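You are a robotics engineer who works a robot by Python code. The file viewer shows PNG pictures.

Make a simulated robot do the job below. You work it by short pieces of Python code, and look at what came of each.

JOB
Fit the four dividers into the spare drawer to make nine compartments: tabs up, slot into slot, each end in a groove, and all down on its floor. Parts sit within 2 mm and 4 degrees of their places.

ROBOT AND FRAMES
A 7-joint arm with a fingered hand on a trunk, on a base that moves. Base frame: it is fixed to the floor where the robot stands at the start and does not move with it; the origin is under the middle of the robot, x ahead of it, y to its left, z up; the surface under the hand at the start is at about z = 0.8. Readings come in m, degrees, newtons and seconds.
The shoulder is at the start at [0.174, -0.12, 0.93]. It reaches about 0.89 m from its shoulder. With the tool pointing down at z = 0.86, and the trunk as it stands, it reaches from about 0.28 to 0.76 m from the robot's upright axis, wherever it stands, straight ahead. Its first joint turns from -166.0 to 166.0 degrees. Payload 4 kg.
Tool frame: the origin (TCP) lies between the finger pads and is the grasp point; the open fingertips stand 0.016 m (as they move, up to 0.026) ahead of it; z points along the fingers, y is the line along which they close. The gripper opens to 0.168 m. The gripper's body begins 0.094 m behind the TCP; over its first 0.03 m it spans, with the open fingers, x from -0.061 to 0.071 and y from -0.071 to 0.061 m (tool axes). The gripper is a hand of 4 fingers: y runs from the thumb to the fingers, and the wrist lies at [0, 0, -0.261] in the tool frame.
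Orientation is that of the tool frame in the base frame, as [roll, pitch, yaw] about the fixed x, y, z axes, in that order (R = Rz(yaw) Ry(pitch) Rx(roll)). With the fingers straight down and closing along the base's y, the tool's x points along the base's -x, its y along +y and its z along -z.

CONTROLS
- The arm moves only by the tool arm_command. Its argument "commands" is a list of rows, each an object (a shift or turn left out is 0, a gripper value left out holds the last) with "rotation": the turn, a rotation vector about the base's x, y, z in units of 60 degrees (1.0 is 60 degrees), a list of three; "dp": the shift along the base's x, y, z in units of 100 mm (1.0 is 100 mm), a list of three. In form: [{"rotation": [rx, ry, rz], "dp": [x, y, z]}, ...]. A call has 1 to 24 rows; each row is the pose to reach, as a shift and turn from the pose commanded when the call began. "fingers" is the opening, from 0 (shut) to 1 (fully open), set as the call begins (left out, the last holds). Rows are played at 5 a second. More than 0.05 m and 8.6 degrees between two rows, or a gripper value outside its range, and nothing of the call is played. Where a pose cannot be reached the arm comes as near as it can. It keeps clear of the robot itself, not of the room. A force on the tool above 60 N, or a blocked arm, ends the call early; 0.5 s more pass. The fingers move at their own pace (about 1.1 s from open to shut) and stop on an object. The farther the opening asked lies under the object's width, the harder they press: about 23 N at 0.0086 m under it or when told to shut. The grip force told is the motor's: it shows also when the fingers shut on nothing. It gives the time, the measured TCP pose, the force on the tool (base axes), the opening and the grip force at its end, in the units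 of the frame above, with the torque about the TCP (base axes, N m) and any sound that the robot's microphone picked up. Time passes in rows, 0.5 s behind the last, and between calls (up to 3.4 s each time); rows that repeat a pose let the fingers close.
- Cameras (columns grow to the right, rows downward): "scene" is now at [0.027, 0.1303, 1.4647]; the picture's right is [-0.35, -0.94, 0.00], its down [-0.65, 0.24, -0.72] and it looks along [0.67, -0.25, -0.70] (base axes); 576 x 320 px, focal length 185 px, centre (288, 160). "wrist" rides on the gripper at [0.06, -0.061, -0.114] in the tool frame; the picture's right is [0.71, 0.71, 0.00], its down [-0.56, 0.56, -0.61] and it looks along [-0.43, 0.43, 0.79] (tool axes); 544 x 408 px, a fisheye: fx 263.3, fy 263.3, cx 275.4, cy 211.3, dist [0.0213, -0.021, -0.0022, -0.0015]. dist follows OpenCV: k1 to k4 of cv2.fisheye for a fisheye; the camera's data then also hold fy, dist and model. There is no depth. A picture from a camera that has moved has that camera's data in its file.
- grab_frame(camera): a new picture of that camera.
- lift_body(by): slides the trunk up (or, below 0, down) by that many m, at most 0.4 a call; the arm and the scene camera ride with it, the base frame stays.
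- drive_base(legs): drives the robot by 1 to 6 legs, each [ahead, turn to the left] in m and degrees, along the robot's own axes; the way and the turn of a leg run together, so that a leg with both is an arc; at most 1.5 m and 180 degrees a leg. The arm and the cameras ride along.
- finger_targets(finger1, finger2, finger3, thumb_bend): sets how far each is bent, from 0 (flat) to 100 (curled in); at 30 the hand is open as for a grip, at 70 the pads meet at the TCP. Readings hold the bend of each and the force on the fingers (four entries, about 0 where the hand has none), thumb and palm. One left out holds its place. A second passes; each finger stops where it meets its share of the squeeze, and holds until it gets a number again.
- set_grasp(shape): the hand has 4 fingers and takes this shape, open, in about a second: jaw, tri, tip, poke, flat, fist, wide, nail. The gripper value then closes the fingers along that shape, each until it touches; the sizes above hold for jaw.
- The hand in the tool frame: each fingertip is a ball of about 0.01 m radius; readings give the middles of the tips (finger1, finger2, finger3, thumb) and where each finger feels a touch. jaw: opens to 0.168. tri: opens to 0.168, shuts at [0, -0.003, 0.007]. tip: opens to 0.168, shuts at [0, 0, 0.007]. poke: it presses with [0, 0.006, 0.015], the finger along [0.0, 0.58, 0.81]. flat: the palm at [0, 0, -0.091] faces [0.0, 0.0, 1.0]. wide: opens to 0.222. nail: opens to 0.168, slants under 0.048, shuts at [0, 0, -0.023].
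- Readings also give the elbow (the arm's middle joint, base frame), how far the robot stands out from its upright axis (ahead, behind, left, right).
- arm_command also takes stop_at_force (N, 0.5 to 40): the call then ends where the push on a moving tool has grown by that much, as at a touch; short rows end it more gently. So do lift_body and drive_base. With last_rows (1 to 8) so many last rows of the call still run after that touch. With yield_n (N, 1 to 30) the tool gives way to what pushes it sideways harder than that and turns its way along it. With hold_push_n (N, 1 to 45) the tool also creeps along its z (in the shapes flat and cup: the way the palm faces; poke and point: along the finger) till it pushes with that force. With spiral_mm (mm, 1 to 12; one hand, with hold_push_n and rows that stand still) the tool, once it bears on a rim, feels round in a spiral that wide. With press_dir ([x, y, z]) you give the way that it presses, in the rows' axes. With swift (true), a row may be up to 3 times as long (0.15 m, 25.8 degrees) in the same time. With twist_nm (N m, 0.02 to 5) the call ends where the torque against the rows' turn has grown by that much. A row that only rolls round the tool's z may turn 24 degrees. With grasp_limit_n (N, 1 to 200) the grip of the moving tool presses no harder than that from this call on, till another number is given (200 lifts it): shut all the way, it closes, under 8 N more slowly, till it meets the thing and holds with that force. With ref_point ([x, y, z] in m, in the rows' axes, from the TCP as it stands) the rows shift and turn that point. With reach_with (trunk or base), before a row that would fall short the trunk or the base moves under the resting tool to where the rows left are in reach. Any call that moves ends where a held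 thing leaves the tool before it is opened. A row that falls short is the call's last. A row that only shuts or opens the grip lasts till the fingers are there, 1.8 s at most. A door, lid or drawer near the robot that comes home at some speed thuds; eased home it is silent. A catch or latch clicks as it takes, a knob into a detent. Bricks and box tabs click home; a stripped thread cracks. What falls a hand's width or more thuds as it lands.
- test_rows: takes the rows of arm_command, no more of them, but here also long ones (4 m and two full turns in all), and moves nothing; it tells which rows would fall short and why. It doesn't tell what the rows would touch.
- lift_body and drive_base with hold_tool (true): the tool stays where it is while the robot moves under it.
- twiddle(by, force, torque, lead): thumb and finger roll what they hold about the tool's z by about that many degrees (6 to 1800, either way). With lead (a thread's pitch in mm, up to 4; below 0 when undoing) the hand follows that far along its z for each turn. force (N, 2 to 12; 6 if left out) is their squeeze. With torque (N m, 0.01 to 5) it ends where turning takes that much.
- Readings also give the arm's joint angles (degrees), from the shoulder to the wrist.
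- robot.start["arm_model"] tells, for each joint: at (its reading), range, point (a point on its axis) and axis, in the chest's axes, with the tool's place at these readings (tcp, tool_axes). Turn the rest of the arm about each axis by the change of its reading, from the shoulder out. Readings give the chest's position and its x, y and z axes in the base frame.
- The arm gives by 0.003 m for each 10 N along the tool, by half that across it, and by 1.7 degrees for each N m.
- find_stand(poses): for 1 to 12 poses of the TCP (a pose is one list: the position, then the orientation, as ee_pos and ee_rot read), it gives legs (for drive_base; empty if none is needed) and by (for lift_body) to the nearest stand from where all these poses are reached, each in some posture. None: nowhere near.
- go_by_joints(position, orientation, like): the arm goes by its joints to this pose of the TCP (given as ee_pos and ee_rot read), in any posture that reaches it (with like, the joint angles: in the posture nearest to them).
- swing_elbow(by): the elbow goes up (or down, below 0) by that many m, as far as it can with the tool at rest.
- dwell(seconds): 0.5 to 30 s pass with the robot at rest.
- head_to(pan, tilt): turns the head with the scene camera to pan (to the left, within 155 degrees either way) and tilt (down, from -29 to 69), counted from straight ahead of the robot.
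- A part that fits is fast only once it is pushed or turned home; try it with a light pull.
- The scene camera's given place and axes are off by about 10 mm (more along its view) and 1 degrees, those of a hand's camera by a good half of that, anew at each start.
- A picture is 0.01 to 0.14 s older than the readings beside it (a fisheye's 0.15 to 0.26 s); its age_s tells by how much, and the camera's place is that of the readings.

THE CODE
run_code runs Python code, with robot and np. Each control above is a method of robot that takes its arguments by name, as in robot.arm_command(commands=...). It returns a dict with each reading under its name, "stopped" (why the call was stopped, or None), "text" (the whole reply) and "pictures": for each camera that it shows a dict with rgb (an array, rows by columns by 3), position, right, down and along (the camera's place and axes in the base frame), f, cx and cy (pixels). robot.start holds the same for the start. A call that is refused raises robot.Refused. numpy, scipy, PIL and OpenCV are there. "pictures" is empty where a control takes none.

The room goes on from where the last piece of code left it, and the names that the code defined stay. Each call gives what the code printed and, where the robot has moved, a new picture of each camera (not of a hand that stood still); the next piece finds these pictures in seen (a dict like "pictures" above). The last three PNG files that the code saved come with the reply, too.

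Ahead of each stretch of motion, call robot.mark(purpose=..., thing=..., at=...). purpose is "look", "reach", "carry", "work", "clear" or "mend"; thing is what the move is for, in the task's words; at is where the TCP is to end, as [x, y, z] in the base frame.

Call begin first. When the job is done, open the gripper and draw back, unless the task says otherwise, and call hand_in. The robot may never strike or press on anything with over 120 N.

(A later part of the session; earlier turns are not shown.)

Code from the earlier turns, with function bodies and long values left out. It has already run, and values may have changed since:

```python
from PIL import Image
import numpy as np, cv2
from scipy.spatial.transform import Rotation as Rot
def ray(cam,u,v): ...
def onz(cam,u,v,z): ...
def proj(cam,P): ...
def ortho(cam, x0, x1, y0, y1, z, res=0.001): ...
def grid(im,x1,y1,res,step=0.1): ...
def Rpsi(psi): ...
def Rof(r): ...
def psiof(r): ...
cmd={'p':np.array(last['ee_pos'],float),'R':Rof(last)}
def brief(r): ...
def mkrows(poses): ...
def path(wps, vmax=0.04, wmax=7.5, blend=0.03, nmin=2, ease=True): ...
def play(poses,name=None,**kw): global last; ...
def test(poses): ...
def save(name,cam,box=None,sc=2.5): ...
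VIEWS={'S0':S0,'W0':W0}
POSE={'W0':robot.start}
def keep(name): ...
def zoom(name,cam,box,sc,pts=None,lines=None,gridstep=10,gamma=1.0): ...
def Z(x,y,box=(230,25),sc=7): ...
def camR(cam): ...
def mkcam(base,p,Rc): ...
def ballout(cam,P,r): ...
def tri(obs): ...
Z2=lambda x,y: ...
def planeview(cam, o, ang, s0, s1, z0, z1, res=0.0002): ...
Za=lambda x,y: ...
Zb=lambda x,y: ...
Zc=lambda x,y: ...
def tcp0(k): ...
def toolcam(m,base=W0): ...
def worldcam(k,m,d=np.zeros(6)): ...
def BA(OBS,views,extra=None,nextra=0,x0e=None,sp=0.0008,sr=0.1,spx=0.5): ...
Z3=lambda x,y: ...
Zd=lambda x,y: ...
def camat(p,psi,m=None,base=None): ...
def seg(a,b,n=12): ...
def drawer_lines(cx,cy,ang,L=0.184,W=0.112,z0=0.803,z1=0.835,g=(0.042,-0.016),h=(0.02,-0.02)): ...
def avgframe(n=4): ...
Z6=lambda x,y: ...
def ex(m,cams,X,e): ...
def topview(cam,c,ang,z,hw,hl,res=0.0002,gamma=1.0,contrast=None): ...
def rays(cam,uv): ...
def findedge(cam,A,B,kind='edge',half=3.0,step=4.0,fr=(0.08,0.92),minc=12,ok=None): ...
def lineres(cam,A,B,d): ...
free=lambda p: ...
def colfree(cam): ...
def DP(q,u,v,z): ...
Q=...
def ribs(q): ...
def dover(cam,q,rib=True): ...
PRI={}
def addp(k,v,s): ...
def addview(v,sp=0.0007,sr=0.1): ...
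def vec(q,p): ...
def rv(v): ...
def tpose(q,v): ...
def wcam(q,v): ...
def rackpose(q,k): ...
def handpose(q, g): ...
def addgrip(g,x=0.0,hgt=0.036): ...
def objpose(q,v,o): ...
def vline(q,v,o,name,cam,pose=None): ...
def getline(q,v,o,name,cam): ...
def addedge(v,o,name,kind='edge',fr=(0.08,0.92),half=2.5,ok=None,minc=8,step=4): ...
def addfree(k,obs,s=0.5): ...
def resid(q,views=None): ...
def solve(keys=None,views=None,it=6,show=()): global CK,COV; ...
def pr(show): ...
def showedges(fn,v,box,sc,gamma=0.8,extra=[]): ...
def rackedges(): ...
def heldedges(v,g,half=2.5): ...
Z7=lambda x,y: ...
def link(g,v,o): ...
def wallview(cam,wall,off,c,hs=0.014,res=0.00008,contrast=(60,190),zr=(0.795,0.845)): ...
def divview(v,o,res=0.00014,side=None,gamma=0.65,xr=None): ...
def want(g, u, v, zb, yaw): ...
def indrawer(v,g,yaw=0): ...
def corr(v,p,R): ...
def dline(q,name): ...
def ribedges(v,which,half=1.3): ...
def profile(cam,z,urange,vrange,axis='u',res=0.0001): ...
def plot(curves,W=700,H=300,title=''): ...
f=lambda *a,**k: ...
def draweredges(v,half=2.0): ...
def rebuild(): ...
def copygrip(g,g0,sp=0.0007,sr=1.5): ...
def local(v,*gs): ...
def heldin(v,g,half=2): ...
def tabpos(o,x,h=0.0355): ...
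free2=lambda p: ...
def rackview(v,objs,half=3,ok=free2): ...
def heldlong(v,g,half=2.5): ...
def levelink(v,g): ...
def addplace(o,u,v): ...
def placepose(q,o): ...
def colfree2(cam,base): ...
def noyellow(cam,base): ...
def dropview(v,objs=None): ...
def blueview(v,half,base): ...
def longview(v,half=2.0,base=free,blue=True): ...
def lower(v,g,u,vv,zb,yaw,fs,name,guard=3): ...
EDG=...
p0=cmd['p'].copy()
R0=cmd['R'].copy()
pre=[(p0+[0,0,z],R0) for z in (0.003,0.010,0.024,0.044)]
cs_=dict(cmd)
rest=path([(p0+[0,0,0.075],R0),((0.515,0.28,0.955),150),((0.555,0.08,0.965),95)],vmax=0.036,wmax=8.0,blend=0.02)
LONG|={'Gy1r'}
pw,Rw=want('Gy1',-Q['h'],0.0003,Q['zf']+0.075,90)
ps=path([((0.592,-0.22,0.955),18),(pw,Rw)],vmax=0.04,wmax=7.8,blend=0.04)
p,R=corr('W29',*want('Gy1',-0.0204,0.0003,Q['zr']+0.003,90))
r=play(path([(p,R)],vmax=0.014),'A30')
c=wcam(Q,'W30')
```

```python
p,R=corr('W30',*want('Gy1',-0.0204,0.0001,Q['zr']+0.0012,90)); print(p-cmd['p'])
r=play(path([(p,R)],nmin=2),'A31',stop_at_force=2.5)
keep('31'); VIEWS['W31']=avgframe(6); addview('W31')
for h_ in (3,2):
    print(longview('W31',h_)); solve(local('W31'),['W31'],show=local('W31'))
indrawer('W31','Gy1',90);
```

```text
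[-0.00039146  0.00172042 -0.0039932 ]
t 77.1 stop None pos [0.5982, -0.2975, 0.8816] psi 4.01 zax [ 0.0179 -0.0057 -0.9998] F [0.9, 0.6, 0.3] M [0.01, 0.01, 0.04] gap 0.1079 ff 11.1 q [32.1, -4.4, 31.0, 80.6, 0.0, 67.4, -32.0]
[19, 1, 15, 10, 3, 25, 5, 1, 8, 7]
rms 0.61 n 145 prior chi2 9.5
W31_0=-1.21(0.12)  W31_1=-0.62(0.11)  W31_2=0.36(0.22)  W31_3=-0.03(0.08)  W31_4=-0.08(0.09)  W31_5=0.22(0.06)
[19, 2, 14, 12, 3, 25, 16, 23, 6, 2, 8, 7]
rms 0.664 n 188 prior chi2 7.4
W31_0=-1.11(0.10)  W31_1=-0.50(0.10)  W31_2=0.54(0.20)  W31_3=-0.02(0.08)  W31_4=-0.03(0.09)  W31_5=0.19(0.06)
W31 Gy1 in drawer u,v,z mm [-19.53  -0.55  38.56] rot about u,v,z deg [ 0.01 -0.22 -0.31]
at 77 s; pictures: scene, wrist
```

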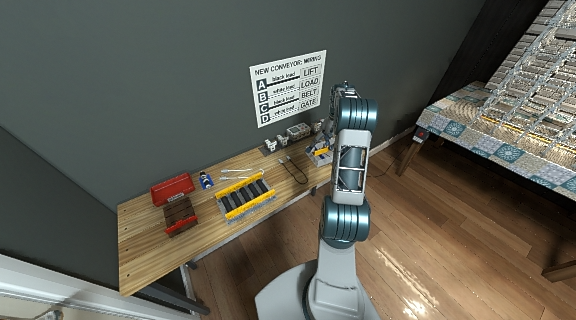

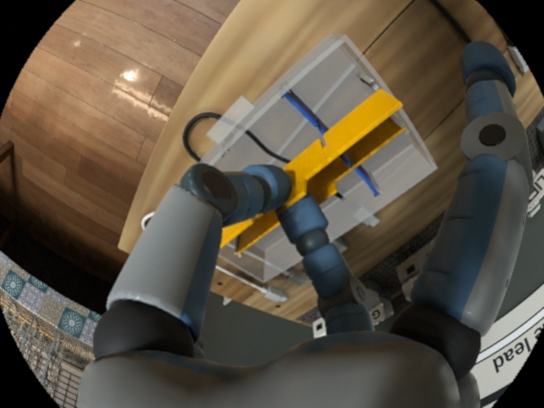

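```python
p,R=corr('W31',*want('Gy1',-0.0203,0.0003,Q['zf']+0.023,90)); p0=cmd['p'].copy(); print((p-p0)*1e3)
R=Rot.from_matrix(np.array([R,R,cmd['R']])).mean().as_matrix()
ps=[(np.r_[p[:2],p0[2]+(p[2]-p0[2])*f],R) for f in (0.0,0.12,0.35,0.6,0.85,1.0)]
r=play(ps,'A32',stop_at_force=3); print(r['finger forces'])
keep('32'); VIEWS['W32']=avgframe(6); addview('W32')
for h_ in (3,2):
    print(longview('W32',h_)); solve(local('W32'),['W32'],show=local('W32'))
LONG|={'Gy1b'}; copygrip('Gy1b','Gy1'); print(heldlong('W32','Gy1b',2))
solve(local('W32','Gy1b'),['W32'],show=local('Gy1b'))
indrawer('W32','Gy1b',90); indrawer('W32','Gy1',90)
c=wcam(Q,'W32'); zoom('a.png',c,(200,50,450,300),6,gamma=0.8);
```

```text
[ -0.71545971   0.79407035 -15.55582048]
t 78.6 stop None pos [0.5969, -0.2973, 0.8663] psi 4.01 zax [ 0.0179 -0.0057 -0.9998] F [-0.7, 1.0, -0.1] M [-0.02, 0.0, -0.01] gap 0.1079 ff 11.5 q [32.2, -4.4, 31.6, 82.9, 0.0, 64.5, -32.0]
[0.0, 11.3, 0.0, 0.0, 11.1, 0.1]
[21, 0, 13, 13, 4, 19, 5, 1, 9, 7]
rms 0.952 n 143 prior chi2 10.7
W32_0=-0.92(0.13)  W32_1=-0.38(0.09)  W32_2=0.35(0.21)  W32_3=-0.02(0.08)  W32_4=-0.13(0.09)  W32_5=0.26(0.07)
[19, 0, 13, 13, 3, 19, 14, 0, 6, 1, 9, 7]
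rms 0.692 n 155 prior chi2 9.9
W32_0=-1.03(0.12)  W32_1=-0.28(0.09)  W32_2=0.63(0.19)  W32_3=0.00(0.08)  W32_4=-0.07(0.09)  W32_5=0.25(0.07)
[26, 6, 14, 7, 6]
rms 0.649 n 220 prior chi2 9.9
Gy1b_0=-7.58(0.45)  Gy1b_1=1.35(0.20)  Gy1b_2=35.33(0.39)  Gy1b_3=0.03(0.29)  Gy1b_4=0.63(0.66)  Gy1b_5=0.39(0.34)
W32 Gy1b in drawer u,v,z mm [-20.84   0.58  23.91] rot about u,v,z deg [ 0.15 -0.93 -0.29]
W32 Gy1 in drawer u,v,z mm [-21.23   0.7   24.01] rot about u,v,z deg [-0.03 -0.3  -0.29]
at 79 s; pictures: scene, wrist, a.png
```

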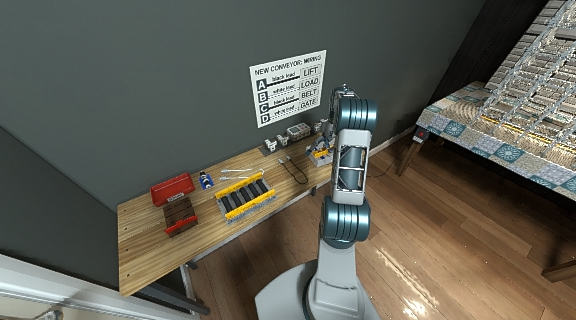

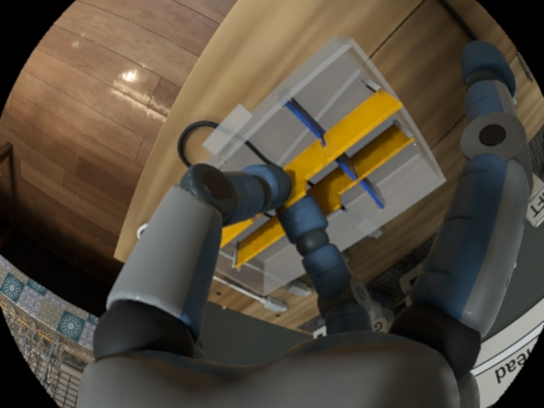

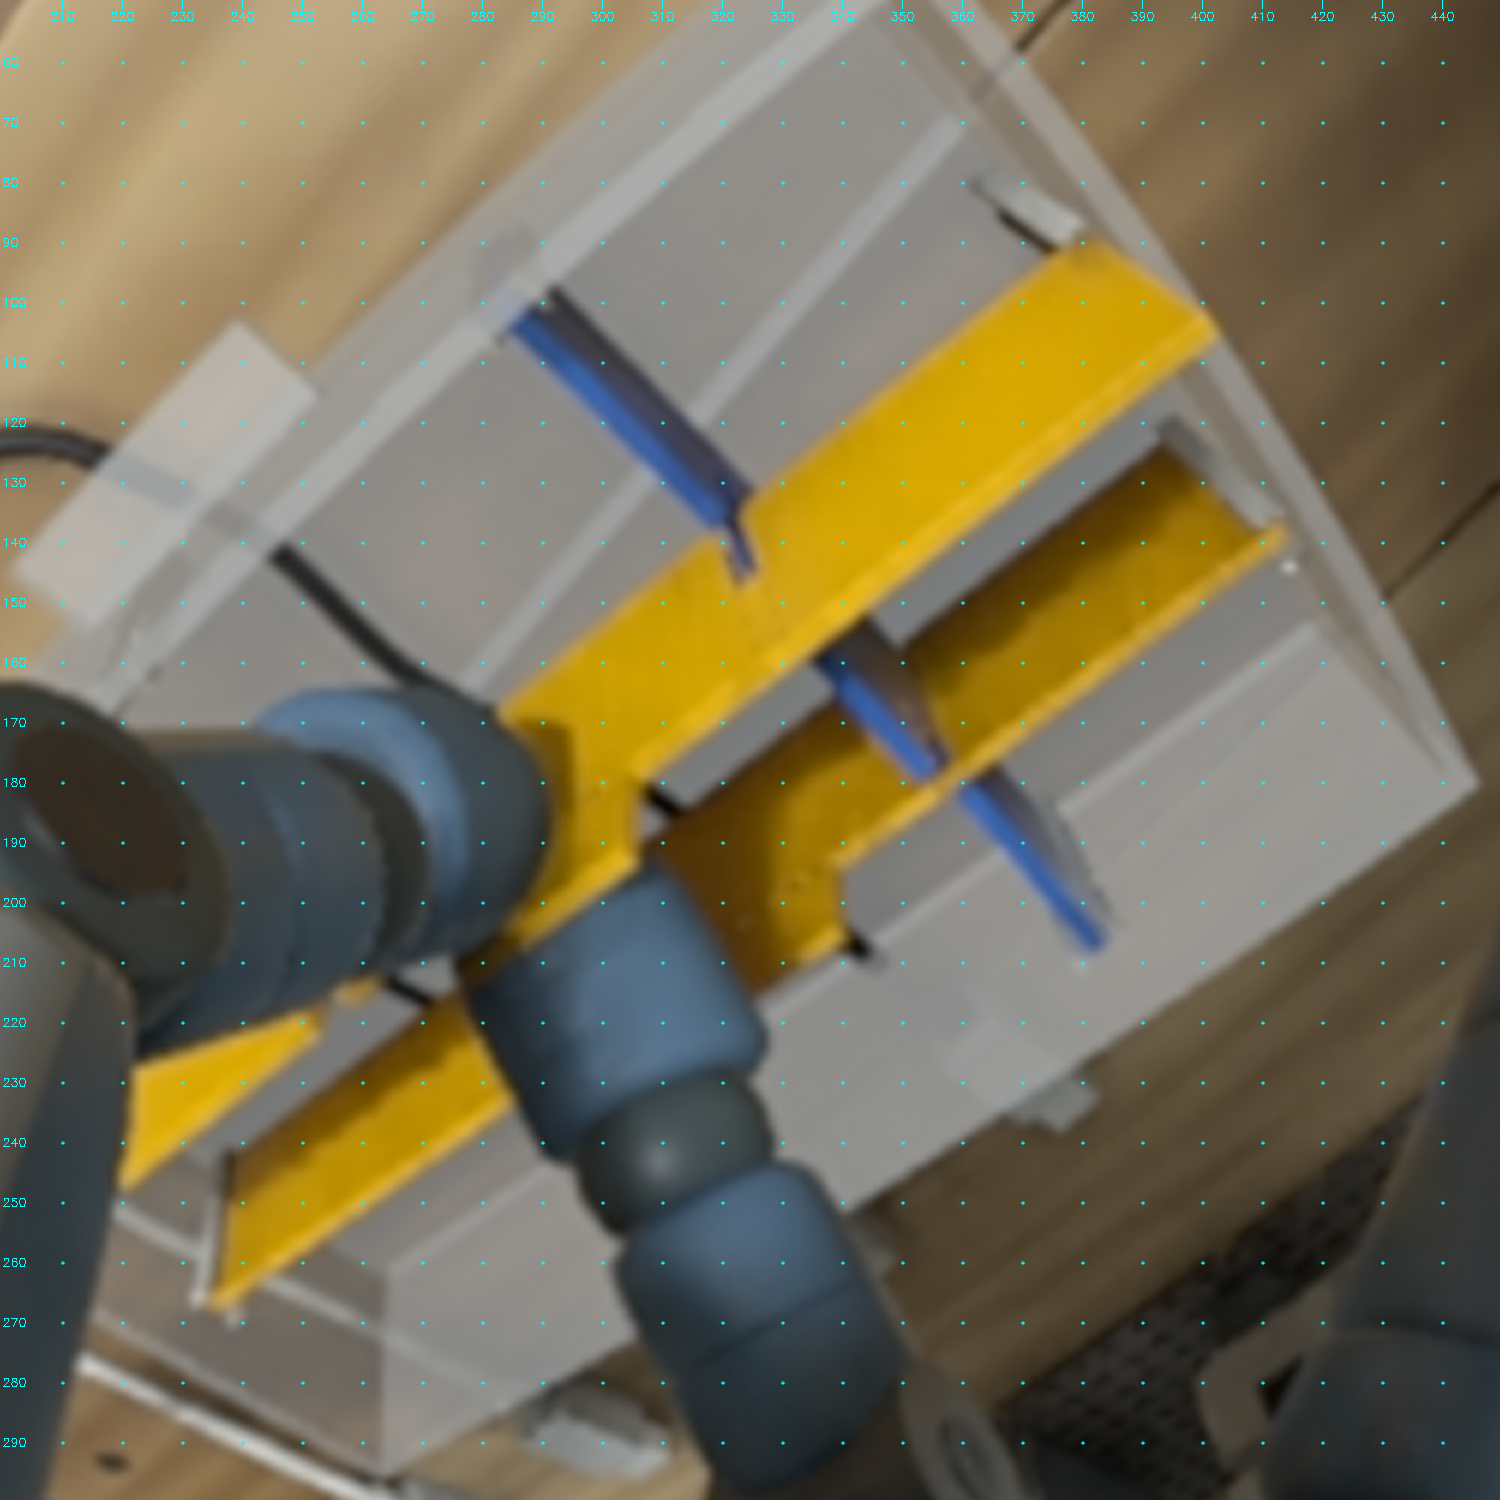

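```python
r=lower('W32','Gy1',-0.0206,0.0005,-0.0055,90,(0.13,0.28,0.44,0.58,0.7,0.78,0.85,0.9,0.95,1.0),'A33',guard=3.5)
keep('33'); VIEWS['W33']=avgframe(6); addview('W33')
for h_ in (3,2):
    print(longview('W33',h_)); solve(local('W33'),['W33'],show=local('W33'))
indrawer('W33','Gy1',90)
c=wcam(Q,'W33'); zoom('a.png',c,(200,50,470,320),5.5,gamma=0.8);
```

```text
shift mm [  0.82  -0.17 -29.5 ]
t 81.1 stop stopped in row 10: the force on the tool changed by as much as was asked; the commanded pose now lies on the row's line, as far along as the tool got pos [0.5974, -0.2959, 0.8421] psi 4.70 zax [ 0.0027 -0.012  -0.9999] F [-0.8, 0.3, 2.0] M [-0.02, -0.04, -0.02] gap 0.1079 ff 11.8 q [32.0, -4.7, 34.1, 84.0, 1.2, 61.3, -33.1]
[0.0, 11.5, 0.0, 0.0, 11.5, 0.0] [None, [0.0003, 0.0025, 0.0061], None, [-0.0005, -0.0004, 0.0062]]
[25, 0, 9, 12, 5, 21, 5, 0, 6, 8]
rms 1.123 n 148 prior chi2 10.4
W33_0=0.57(0.12)  W33_1=-0.21(0.07)  W33_2=-1.92(0.21)  W33_3=-0.04(0.08)  W33_4=0.12(0.09)  W33_5=0.07(0.07)
[27, 0, 8, 12, 6, 19, 7, 0, 5, 0, 6, 8]
rms 0.846 n 155 prior chi2 12.2
W33_0=0.66(0.11)  W33_1=-0.28(0.06)  W33_2=-2.15(0.16)  W33_3=-0.07(0.07)  W33_4=0.07(0.09)  W33_5=0.08(0.06)
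W33 Gy1 in drawer u,v,z mm [-19.68   0.15  -3.59] rot about u,v,z deg [-0.37  0.66  0.11]
at 81 s; pictures: scene, wrist, a.png
```

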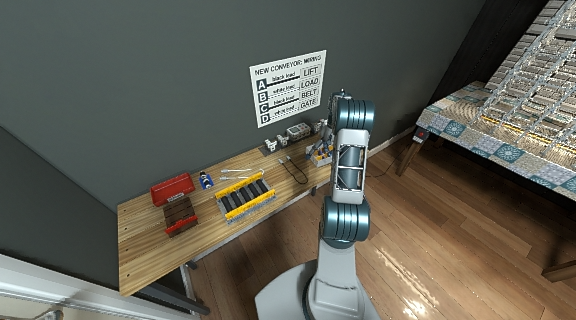

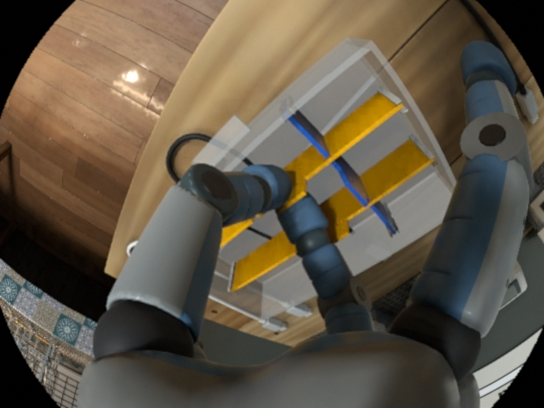

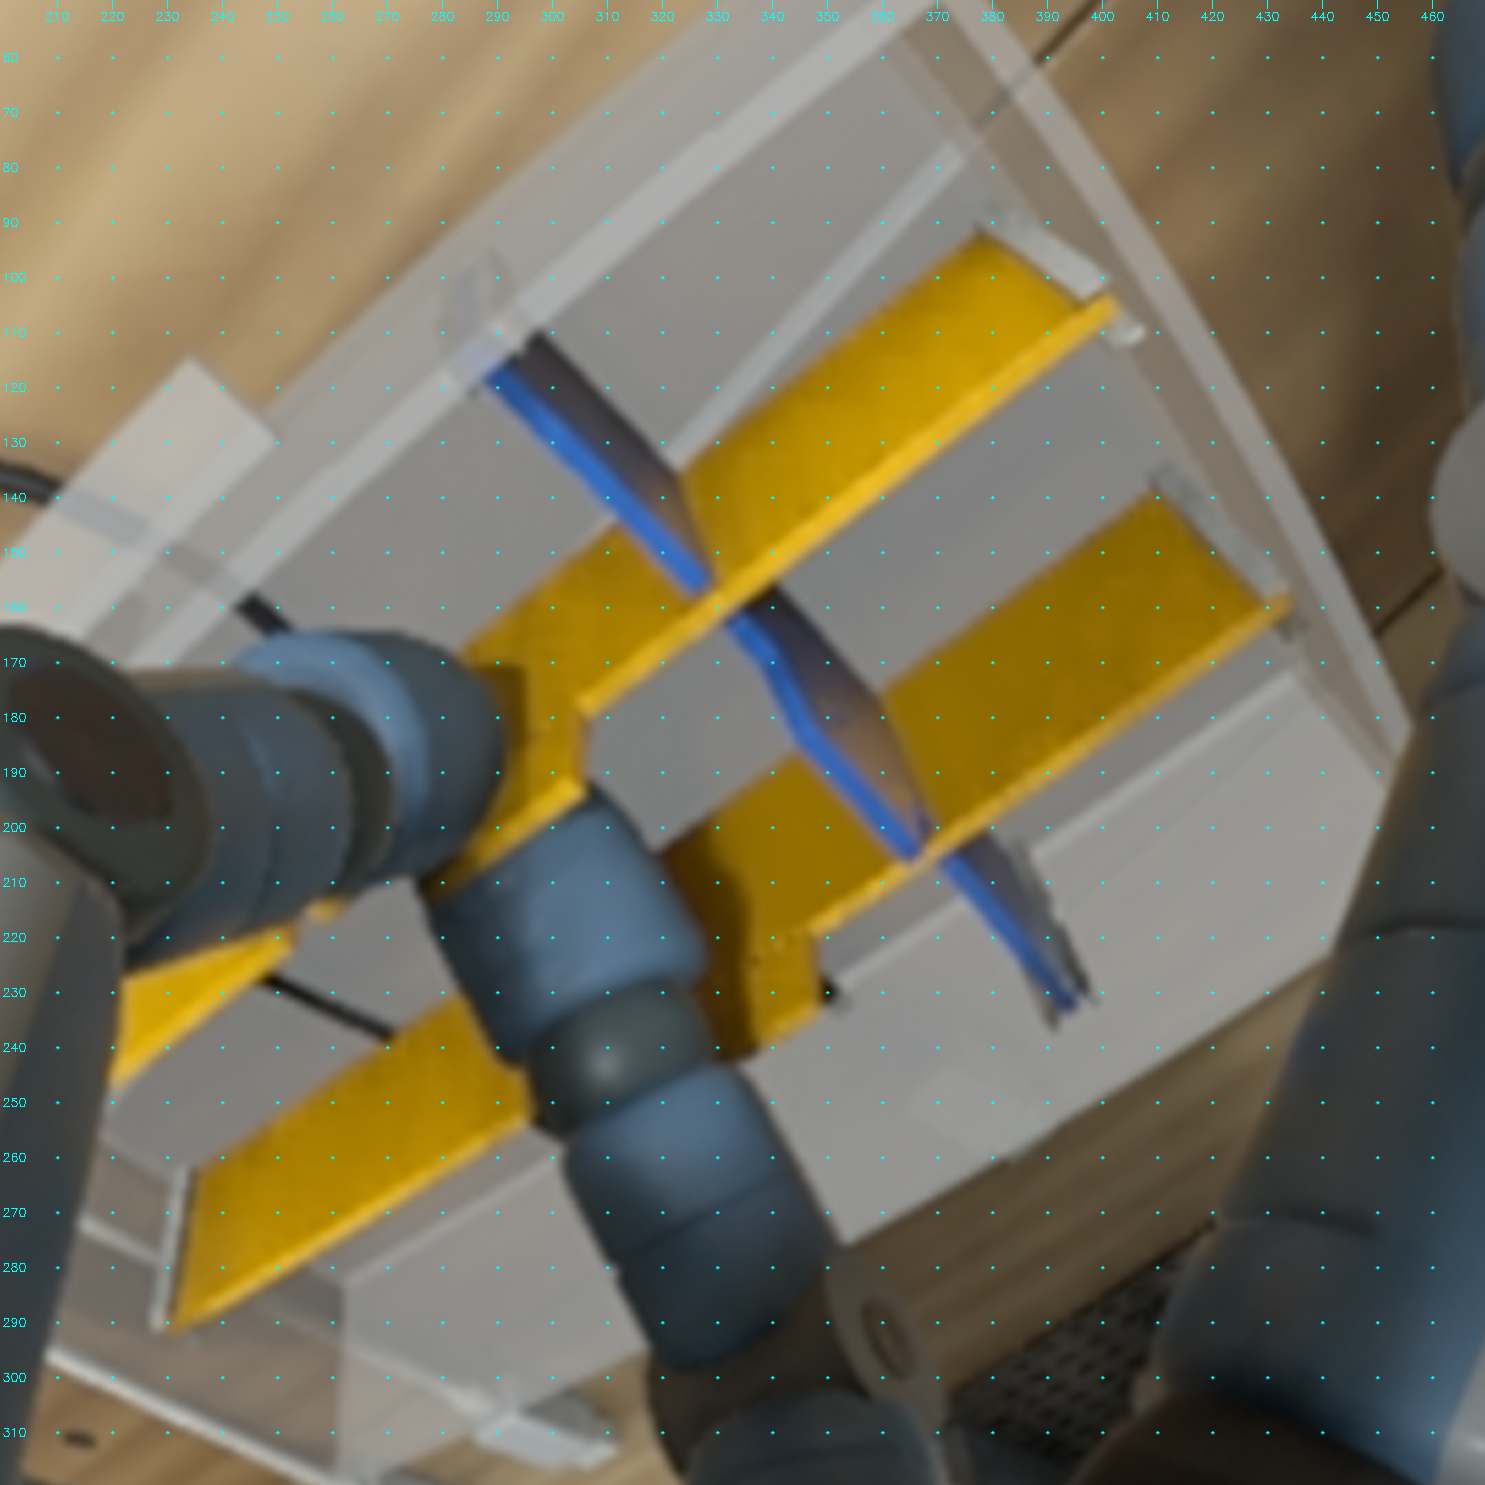

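```python
robot.mark(purpose='clear',thing='near long yellow divider',at=[0.59,-0.26,0.925])
p0=cmd['p'].copy(); R0=cmd['R'].copy()
ps=[(p0,R0)]*5+path([(p0+[0,0,0.03],R0),((0.59,-0.26,0.925),6)],vmax=0.024,blend=0.012)
r=play(ps,'A34',fingers=0.075)
print(r['shape'],r['fingertips'],r['finger forces'])
POSE['W34']=r; VIEWS['W34']=avgframe(4); addview('W34')
c=wcam(Q,'W34'); zoom('a.png',c,(150,20,450,290),4.5,gamma=0.85)
if not r['stopped']:
    g=tabpos('redn',0.0,0.0362); print(g); a=np.degrees(Q['redna'])
    robot.mark(purpose='reach',thing='red divider',at=g.round(4).tolist())
    ps=path([((0.57,-0.14,0.945),7),((0.475,0.33,0.935),12.5),((g[0],g[1],0.903),a),((g[0],g[1],0.872),a)],vmax=0.042,blend=0.03)
    r=play(ps,'A35'); print(r['fingertips'])
    keep('35'); VIEWS['W35']=avgframe(4); addview('W35')
    c=wcam(Q,'W35'); zoom('b.png',c,(190,70,400,260),6,gamma=0.7,lines=[proj(c,seg(*vline(Q,'W35','redn',n,c))) for n in ('top','bot','e+','e-')])
```

```text
t 84.3 stop None pos [0.5896, -0.2609, 0.9243] psi 5.90 zax [-0.0016 -0.0019 -1.    ] F [-0.7, -0.6, 0.1] M [0.01, 0.01, 0.0] gap 0.014 ff 0.1 q [29.9, -5.2, 24.1, 82.9, 0.3, 73.0, -30.8]
tip [[0.1246, 0.0003, -0.0124], [-0.0008, 0.0158, 0.007], [-0.1247, 0.0002, -0.0134], [0.0003, -0.016, 0.0056]] [0.0, 0.1, 0.0, 0.0, 0.1, 0.1]
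[0.46100303 0.39515663 0.84630803]
t 88.6 stop None pos [0.4623, 0.3952, 0.8736] psi 13.00 zax [-0.0016  0.0068 -1.    ] F [-0.7, 0.2, 0.0] M [0.03, -0.02, 0.0] gap 0.014 ff 0.0 q [-30.1, -20.0, 22.7, 95.6, -0.6, 61.5, 37.5]
[[0.1246, 0.0003, -0.0124], [-0.0008, 0.0158, 0.007], [-0.1247, 0.0002, -0.0134], [0.0003, -0.016, 0.0056]]
at 89 s; pictures: scene, wrist, a.png, b.png
```

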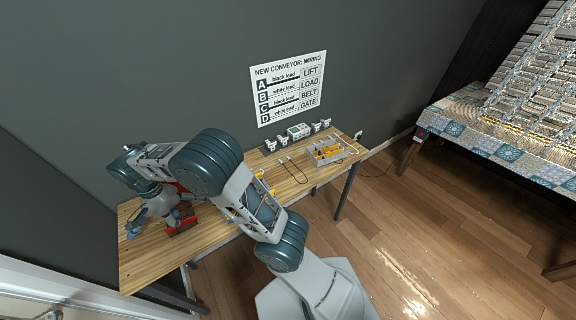

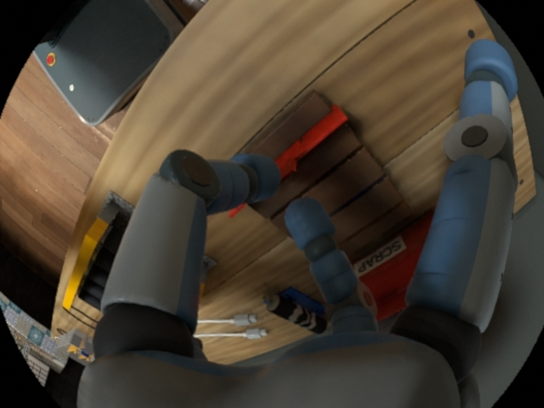

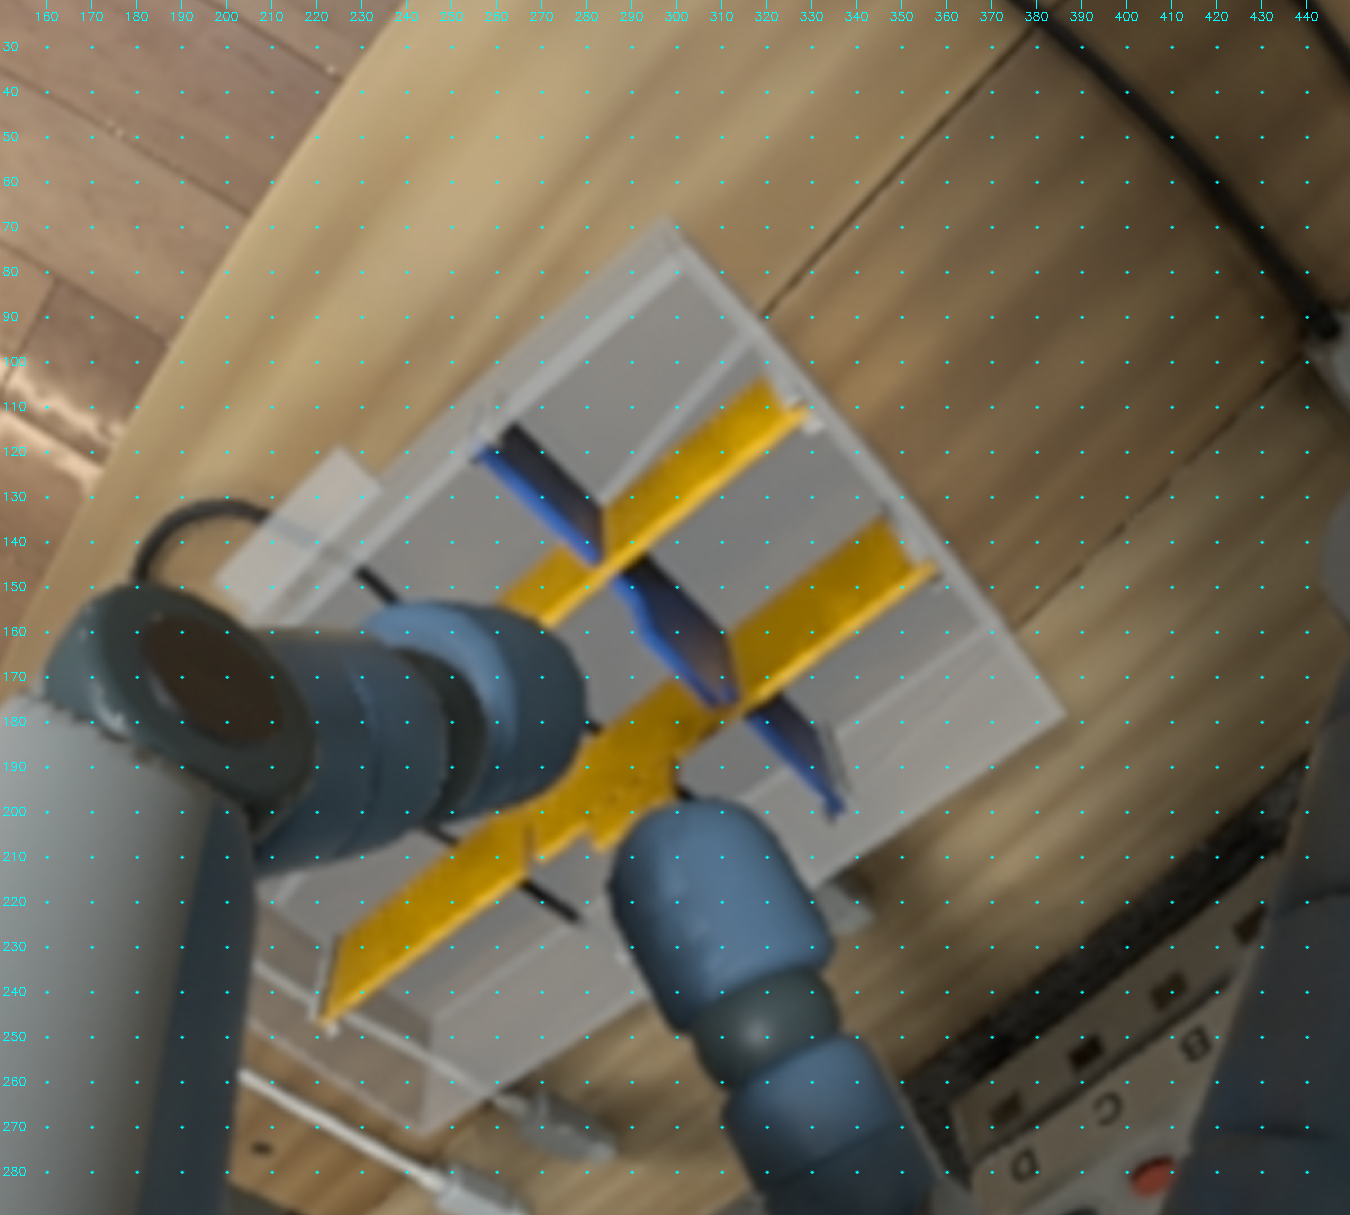

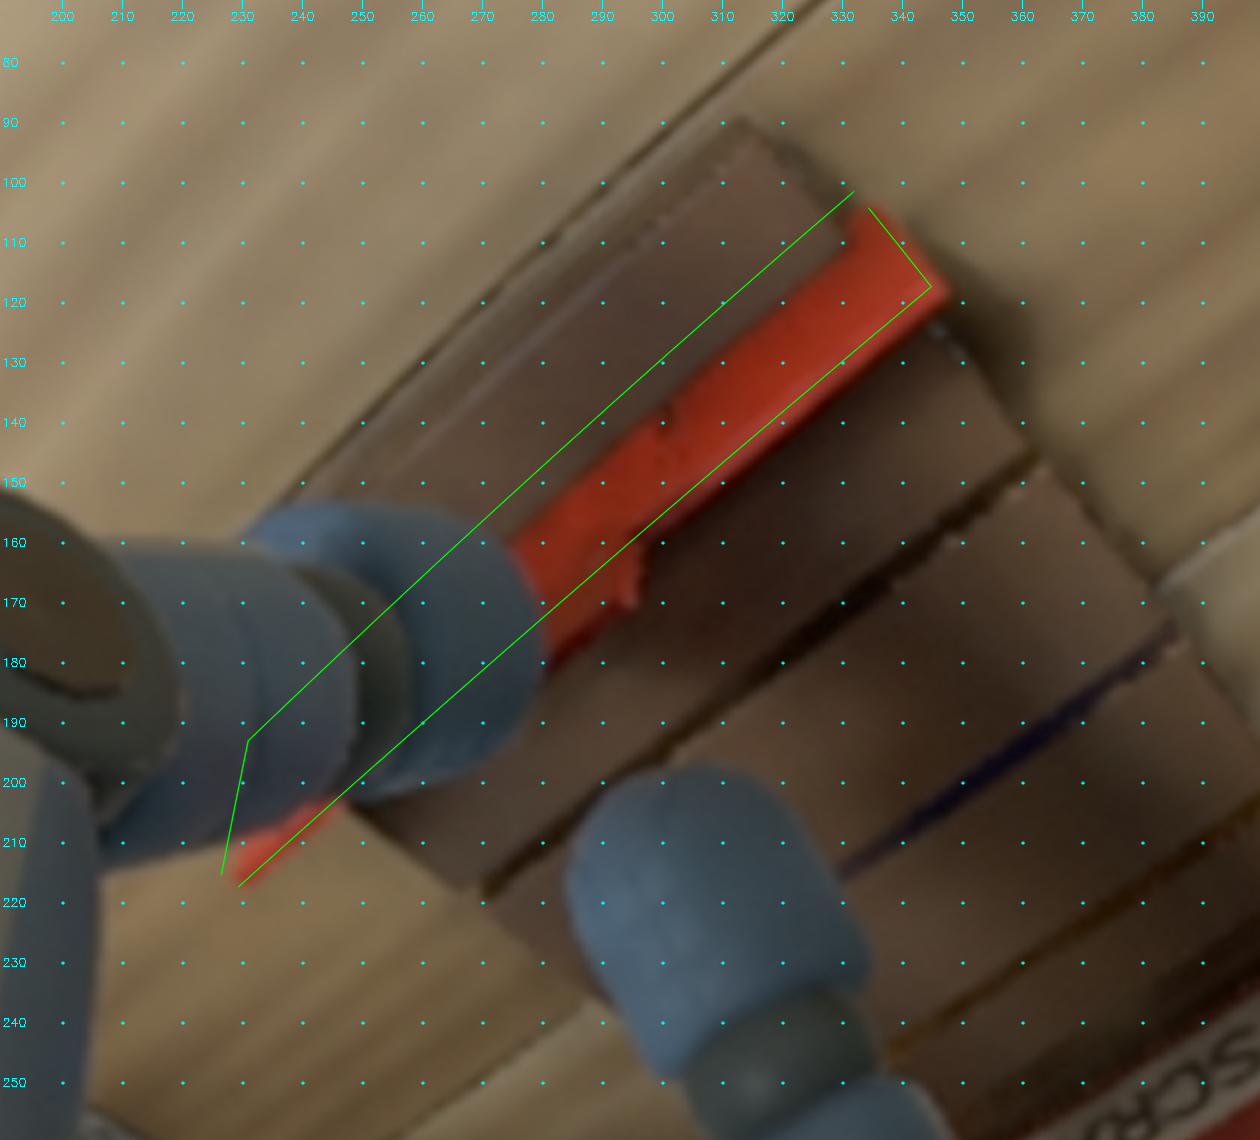

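```python
for i in range(2): PRI['W35_%d'%i]=(0,0.0015)
for h_ in (4,2):
    dropview('W35')
    print([addedge('W35','redn','top',fr=(0.03,0.36),half=h_),addedge('W35','redn','top',fr=(0.84,0.97),half=h_,step=3),addedge('W35','redn','e+',fr=(0.2,0.85),step=3,half=h_)])
    solve(local('W35'),['W35'],show=local('W35'))
pt,Rt=tpose(Q,'W35'); p,R=rackpose(Q,'redn')
foot=Rt.T@(p-pt); tab=Rt.T@(p+R@np.array([0,0,0.036])-pt); print(foot*1e3,tab*1e3)
d=(p+R@np.array([0,0,0.018])-pt); d[2]=p[2]+0.0422-pt[2]; print(d*1e3)
if np.abs(d[:2]).max()<0.004:
    p0=cmd['p'].copy(); p=p0+d
    ps=[(np.r_[p0[:2]+(p[:2]-p0[:2])*min(1,f*3),p0[2]+(p[2]-p0[2])*f],cmd['R']) for f in (0.15,0.4,0.65,0.87,1.0)]
    r=play(ps,'A36',stop_at_force=3); print(r['finger forces'])
    if not r['stopped'] and max(r['finger forces'])<0.6:
        r=play([(cmd['p'],cmd['R'])]*2,'A37',fingers=0.0,grasp_limit_n=16)
        print(r['fingertips'],r['bend'],r.get('touch'),r['finger forces'])
```

```text
[14, 4, 3]
rms 2.27 n 78 prior chi2 2.0
W35_0=-1.12(0.32)  W35_1=-1.29(0.17)  W35_2=-0.12(0.69)  W35_3=-0.03(0.10)  W35_4=-0.00(0.10)  W35_5=0.07(0.09)
[14, 4, 3]
rms 0.677 n 78 prior chi2 2.6
W35_0=-1.09(0.31)  W35_1=-1.24(0.16)  W35_2=-0.12(0.69)  W35_3=-0.05(0.10)  W35_4=-0.01(0.10)  W35_5=0.11(0.08)
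[ 0.26212903 -0.45132072 68.55159605] [ 0.42454905  0.46672639 32.56367017]
[ -0.1289034    0.55374278 -26.34968027]
t 90.3 stop None pos [0.4607, 0.3952, 0.8458] psi 13.00 zax [-0.0016  0.0068 -1.    ] F [-0.1, -0.2, -0.5] M [0.05, 0.01, 0.02] gap 0.014 ff 0.1 q [-29.9, -20.3, 25.1, 97.9, -0.5, 56.8, 37.5]
[0.1, 0.0, 0.0, 0.0, 0.0, 0.0]
t 91.7 stop None pos [0.4607, 0.3952, 0.8457] psi 13.00 zax [-0.0016  0.0068 -1.    ] F [0.9, -0.3, 0.1] M [0.01, -0.01, 0.01] gap 0.0014 ff 16.2 q [-29.9, -20.3, 25.1, 97.9, -0.5, 56.8, 37.6]
[[0.1156, -0.0001, -0.0055], [-0.0002, 0.0082, 0.006], [-0.1149, -0.0007, -0.0059], [-0.0008, -0.008, 0.0047]] [12.0, 71.0, 13.0, 73.0] [None, [-0.0001, 0.0014, 0.0061], None, [0.0, -0.001, 0.0048]] [0.0, 14.1, 0.1, 0.0, 13.8, 0.0]
at 92 s; pictures: scene, wrist
```

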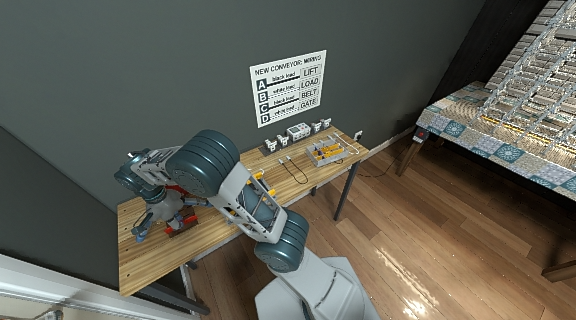

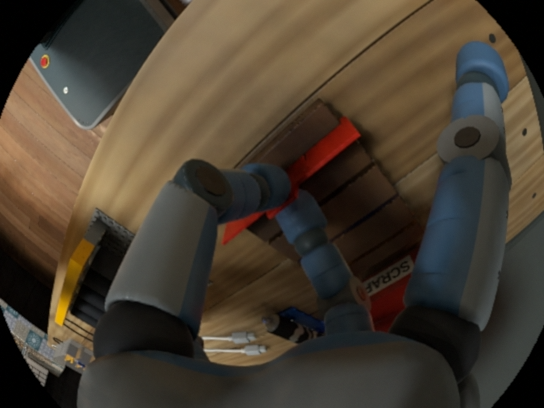

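```python
keep('36'); VIEWS['W36']=avgframe(4); addview('W36')
addgrip('Gr',0.0,0.0358)
def heldshort(v,g,half=2.5,bot=True):
    dropview(v,(g,))
    n=[addedge(v,g,'top',fr=(0.03,0.36),half=half),addedge(v,g,'top',fr=(0.76,0.97),half=half),addedge(v,g,'e+',fr=(0.12,0.88),half=half,step=3),addedge(v,g,'e-',fr=(0.45,0.88),half=half,step=3)]
    if bot: n+=[addedge(v,g,'bot',fr=(0.03,0.26),half=half),addedge(v,g,'bot',fr=(0.38,0.5),half=half)]
    return n
pw,Rw=want('Gr',0,-0.0163,Q['zf']+0.085,0)
robot.mark(purpose='carry',thing='red divider',at=[round(pw[0],4),round(pw[1],4),0.843])
p0=cmd['p'].copy(); R0=cmd['R'].copy()
pre=[(p0+[0,0,z],R0) for z in (0.004,0.014,0.034)]
cs_=dict(cmd); cmd['p']=p0+[0,0,0.034]
rest=path([(p0+[0,0,0.07],R0),((0.485,0.30,0.95),0),((0.60,-0.21,0.96),-74),(pw,Rw)],vmax=0.044,blend=0.03)
cmd.update(cs_); ps=pre+rest; print(len(ps))
r=play(ps,'A38'); print(r['fingertips'],r.get('touch'),r['finger forces'])
keep('37'); VIEWS['W37']=avgframe(6); addview('W37')
c=wcam(Q,'W37'); zoom('a.png',c,(150,0,450,290),5,gamma=0.85,lines=dover(c,Q));
```

```text
23
t 96.7 stop None pos [0.6198, -0.3191, 0.9301] psi -85.50 zax [ 1.7e-03  1.0e-04 -1.0e+00] F [-0.6, 0.2, -0.2] M [0.01, -0.01, 0.0] gap 0.0015 ff 15.7 q [22.7, 9.6, 38.3, 59.2, -0.6, 82.2, 53.9]
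[[0.0983, 0.0001, 0.0057], [0.0, 0.0064, 0.0056], [-0.0982, -0.001, 0.0054], [-0.0008, -0.008, 0.0047]] [None, [-0.0009, 0.0013, 0.0058], None, [0.0005, -0.0013, 0.0052]] [0.0, 13.8, 0.0, 0.1, 13.8, 0.0]
at 97 s; pictures: scene, wrist, a.png
```

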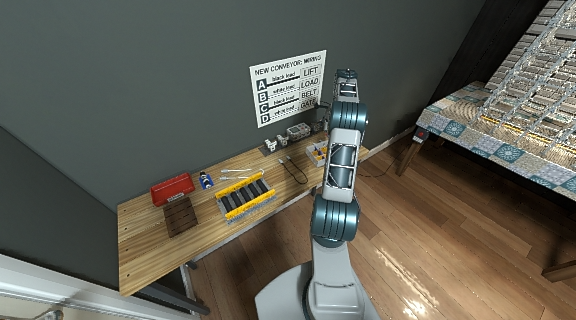

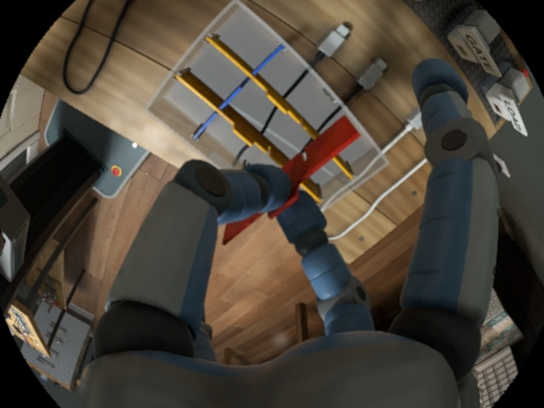

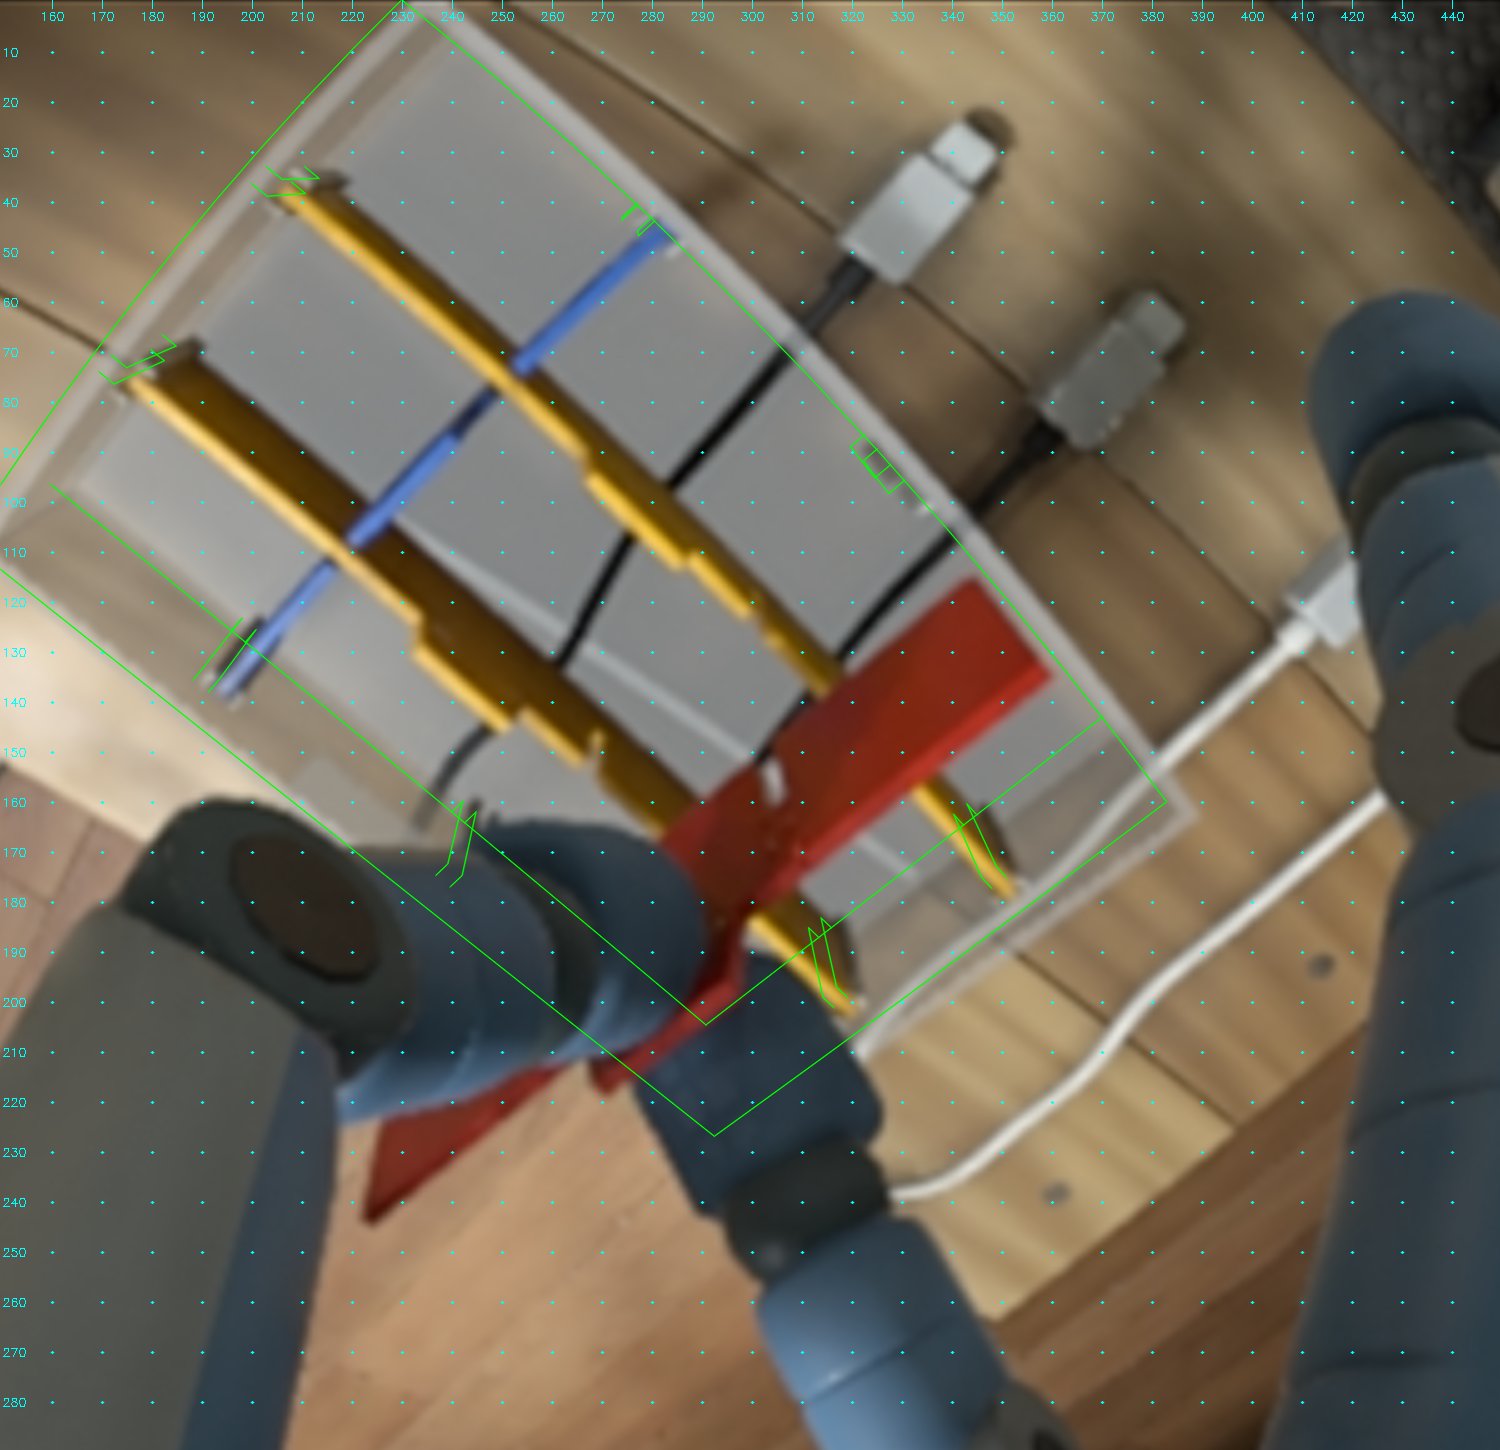

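```python
def wide(v):
    for i in range(2): PRI['%s_%d'%(v,i)]=(0,0.003)
    PRI[v+'_5']=(0,np.radians(0.4)); PRI[v+'_2']=(0,0.001)
addplace('Py2',0.0201,0.0003); addplace('Py1',-0.0201,0.0003)
def nored(cam,base):
    im=cam['rgb'].astype(np.float32); bad=cv2.dilate(((im[...,0]>im[...,1]*2+12)).astype(np.uint8),np.ones((7,7),np.uint8))
    return lambda p: base(p) and bad[int(round(p[1])),int(round(p[0]))]==0
def colfree3(cam,base):
    im=cam['rgb'].astype(np.float32); R_,G_,B_=im[...,0],im[...,1],im[...,2]
    bad=((B_>R_*1.4+8)|((R_>B_*3.5+25))|(R_>G_*2+12)|(im.max(2)<45)).astype(np.uint8)
    bad=cv2.dilate(bad,np.ones((5,5),np.uint8))
    return lambda p: base(p) and bad[int(round(p[1])),int(round(p[0]))]==0
def redview(v,half,base=free):
    dropview(v,('D','Pb','Py1','Py2')); ok=colfree3(VIEWS[v],base); nr=nored(VIEWS[v],base)
    n=[addedge(v,'D',nm,k,fr=fr,half=h_,ok=ok,minc=mc,step=5) for nm,k,mc,h_,fr in (('farout','edge',8,half,(0.03,0.97)),('right','ridge',6,half,(0.02,0.3)),('left','ridge',6,half,(0.03,0.97)),('rightfl','edge',4,half,(0.03,0.97)),('nearfl','edge',5,half,(0.03,0.97)),('near','ridge',5,half,(0.03,0.97)))]
    if half<=2: n+=[addedge(v,'D','farin','edge',fr=(0.03,0.97),half=1.3,ok=ok,minc=5,step=5)]
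    for o in ('Py1','Py2'):
        for fr in ((0.04,0.2),(0.68,0.95)): n+=[addedge(v,o,'top',fr=fr,half=half,ok=nr),addedge(v,o,'bot',fr=fr,half=half,ok=nr)]
    return n
for o in ('Pb','Py1','Py2'): PRI[o+'_2']=(-0.002,0.001); Q[o+'_2']=-0.002
wide('W37'); Q['W37_1']=0.003; Q['W37_0']=-0.001
for h_ in (3,2,2):
    print(redview('W37',h_),heldshort('W37','Gr',h_+0.5)); solve(local('W37','Gr','Py1','Py2'),['W37'],show=local('W37','Gr'))
copygrip('Grr','Gr',0.0004,0.4); print(heldshort('W36','Grr',2.5,False)); levelink('W36','Grr')
PRI['Gr_1']=(0.0,0.0004)
solve(local('W37','Gr','Grr','W36','Py1','Py2'),['W36','W37'],show=local('Gr','Py1','Py2'))
indrawer('W37','Gr')
c=wcam(Q,'W37'); showedges('a.png','W37',(130,0,430,270),5,extra=[proj(c,l) for l in ribs(Q)])
Image.fromarray(np.vstack([divview('W37',o,side=0) for o in ('Gr','Py1','Py2')])).save('b.png')
Image.fromarray(topview(c,(Q['dx'],Q['dy']),np.degrees(Q['dang']),Q['zf']+0.028,(-0.062,0.065),(-0.05,0.06),0.00011,contrast=(30,190))).save('c.png')
```

```text
[34, 6, 24, 9, 16, 13, 0, 7, 0, 3, 0, 7, 4, 4] [16, 7, 5, 4, 7, 4]
rms 1.208 n 227 prior chi2 16.5
W37_0=-1.16(0.22)  W37_1=4.08(0.24)  W37_2=0.89(0.23)  W37_3=0.15(0.09)  W37_4=0.08(0.09)  W37_5=0.14(0.11)  Gr_0=0.46(0.22)  Gr_1=-0.09(0.32)  Gr_2=33.82(0.61)  Gr_3=0.44(0.33)  Gr_4=-0.24(0.57)  Gr_5=0.07(0.28)
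[36, 6, 25, 10, 14, 13, 30, 0, 7, 0, 3, 8, 7, 5, 3] [16, 7, 5, 4, 6, 4]
rms 0.763 n 266 prior chi2 28.5
W37_0=-1.04(0.19)  W37_1=4.05(0.24)  W37_2=0.98(0.22)  W37_3=0.16(0.09)  W37_4=0.08(0.09)  W37_5=0.13(0.09)  Gr_0=0.49(0.21)  Gr_1=-0.07(0.31)  Gr_2=33.83(0.59)  Gr_3=0.38(0.33)  Gr_4=-0.33(0.56)  Gr_5=0.15(0.28)
[36, 6, 25, 10, 14, 13, 30, 0, 7, 0, 3, 8, 7, 4, 4] [16, 7, 5, 4, 6, 4]
rms 0.766 n 266 prior chi2 27.9
W37_0=-1.02(0.19)  W37_1=4.04(0.24)  W37_2=1.02(0.22)  W37_3=0.16(0.09)  W37_4=0.10(0.09)  W37_5=0.14(0.09)  Gr_0=0.49(0.21)  Gr_1=-0.06(0.31)  Gr_2=33.83(0.59)  Gr_3=0.38(0.33)  Gr_4=-0.33(0.56)  Gr_5=0.15(0.28)
[16, 7, 5, 4]
rms 0.719 n 306 prior chi2 28.5
Gr_0=0.50(0.15)  Gr_1=0.07(0.19)  Gr_2=34.12(0.36)  Gr_3=0.44(0.29)  Gr_4=-0.43(0.31)  Gr_5=0.23(0.16)  Py1_0=-20.41(0.31)  Py1_1=0.30(0.40)  Py1_2=-1.74(0.90)  Py1_3=-0.01(1.00)  Py1_4=-0.09(0.46)  Py1_5=0.11(0.18)  Py2_0=19.95(0.21)  Py2_1=0.30(0.40)  Py2_2=-2.13(0.97)  Py2_3=4.49(0.35)  Py2_4=-0.02(0.49)  Py2_5=0.13(0.12)
W37 Gr in drawer u,v,z mm [ -0.82 -11.6   88.2 ] rot about u,v,z deg [0.59 0.36 0.17]
at 97 s; pictures: a.png, b.png, c.png
```

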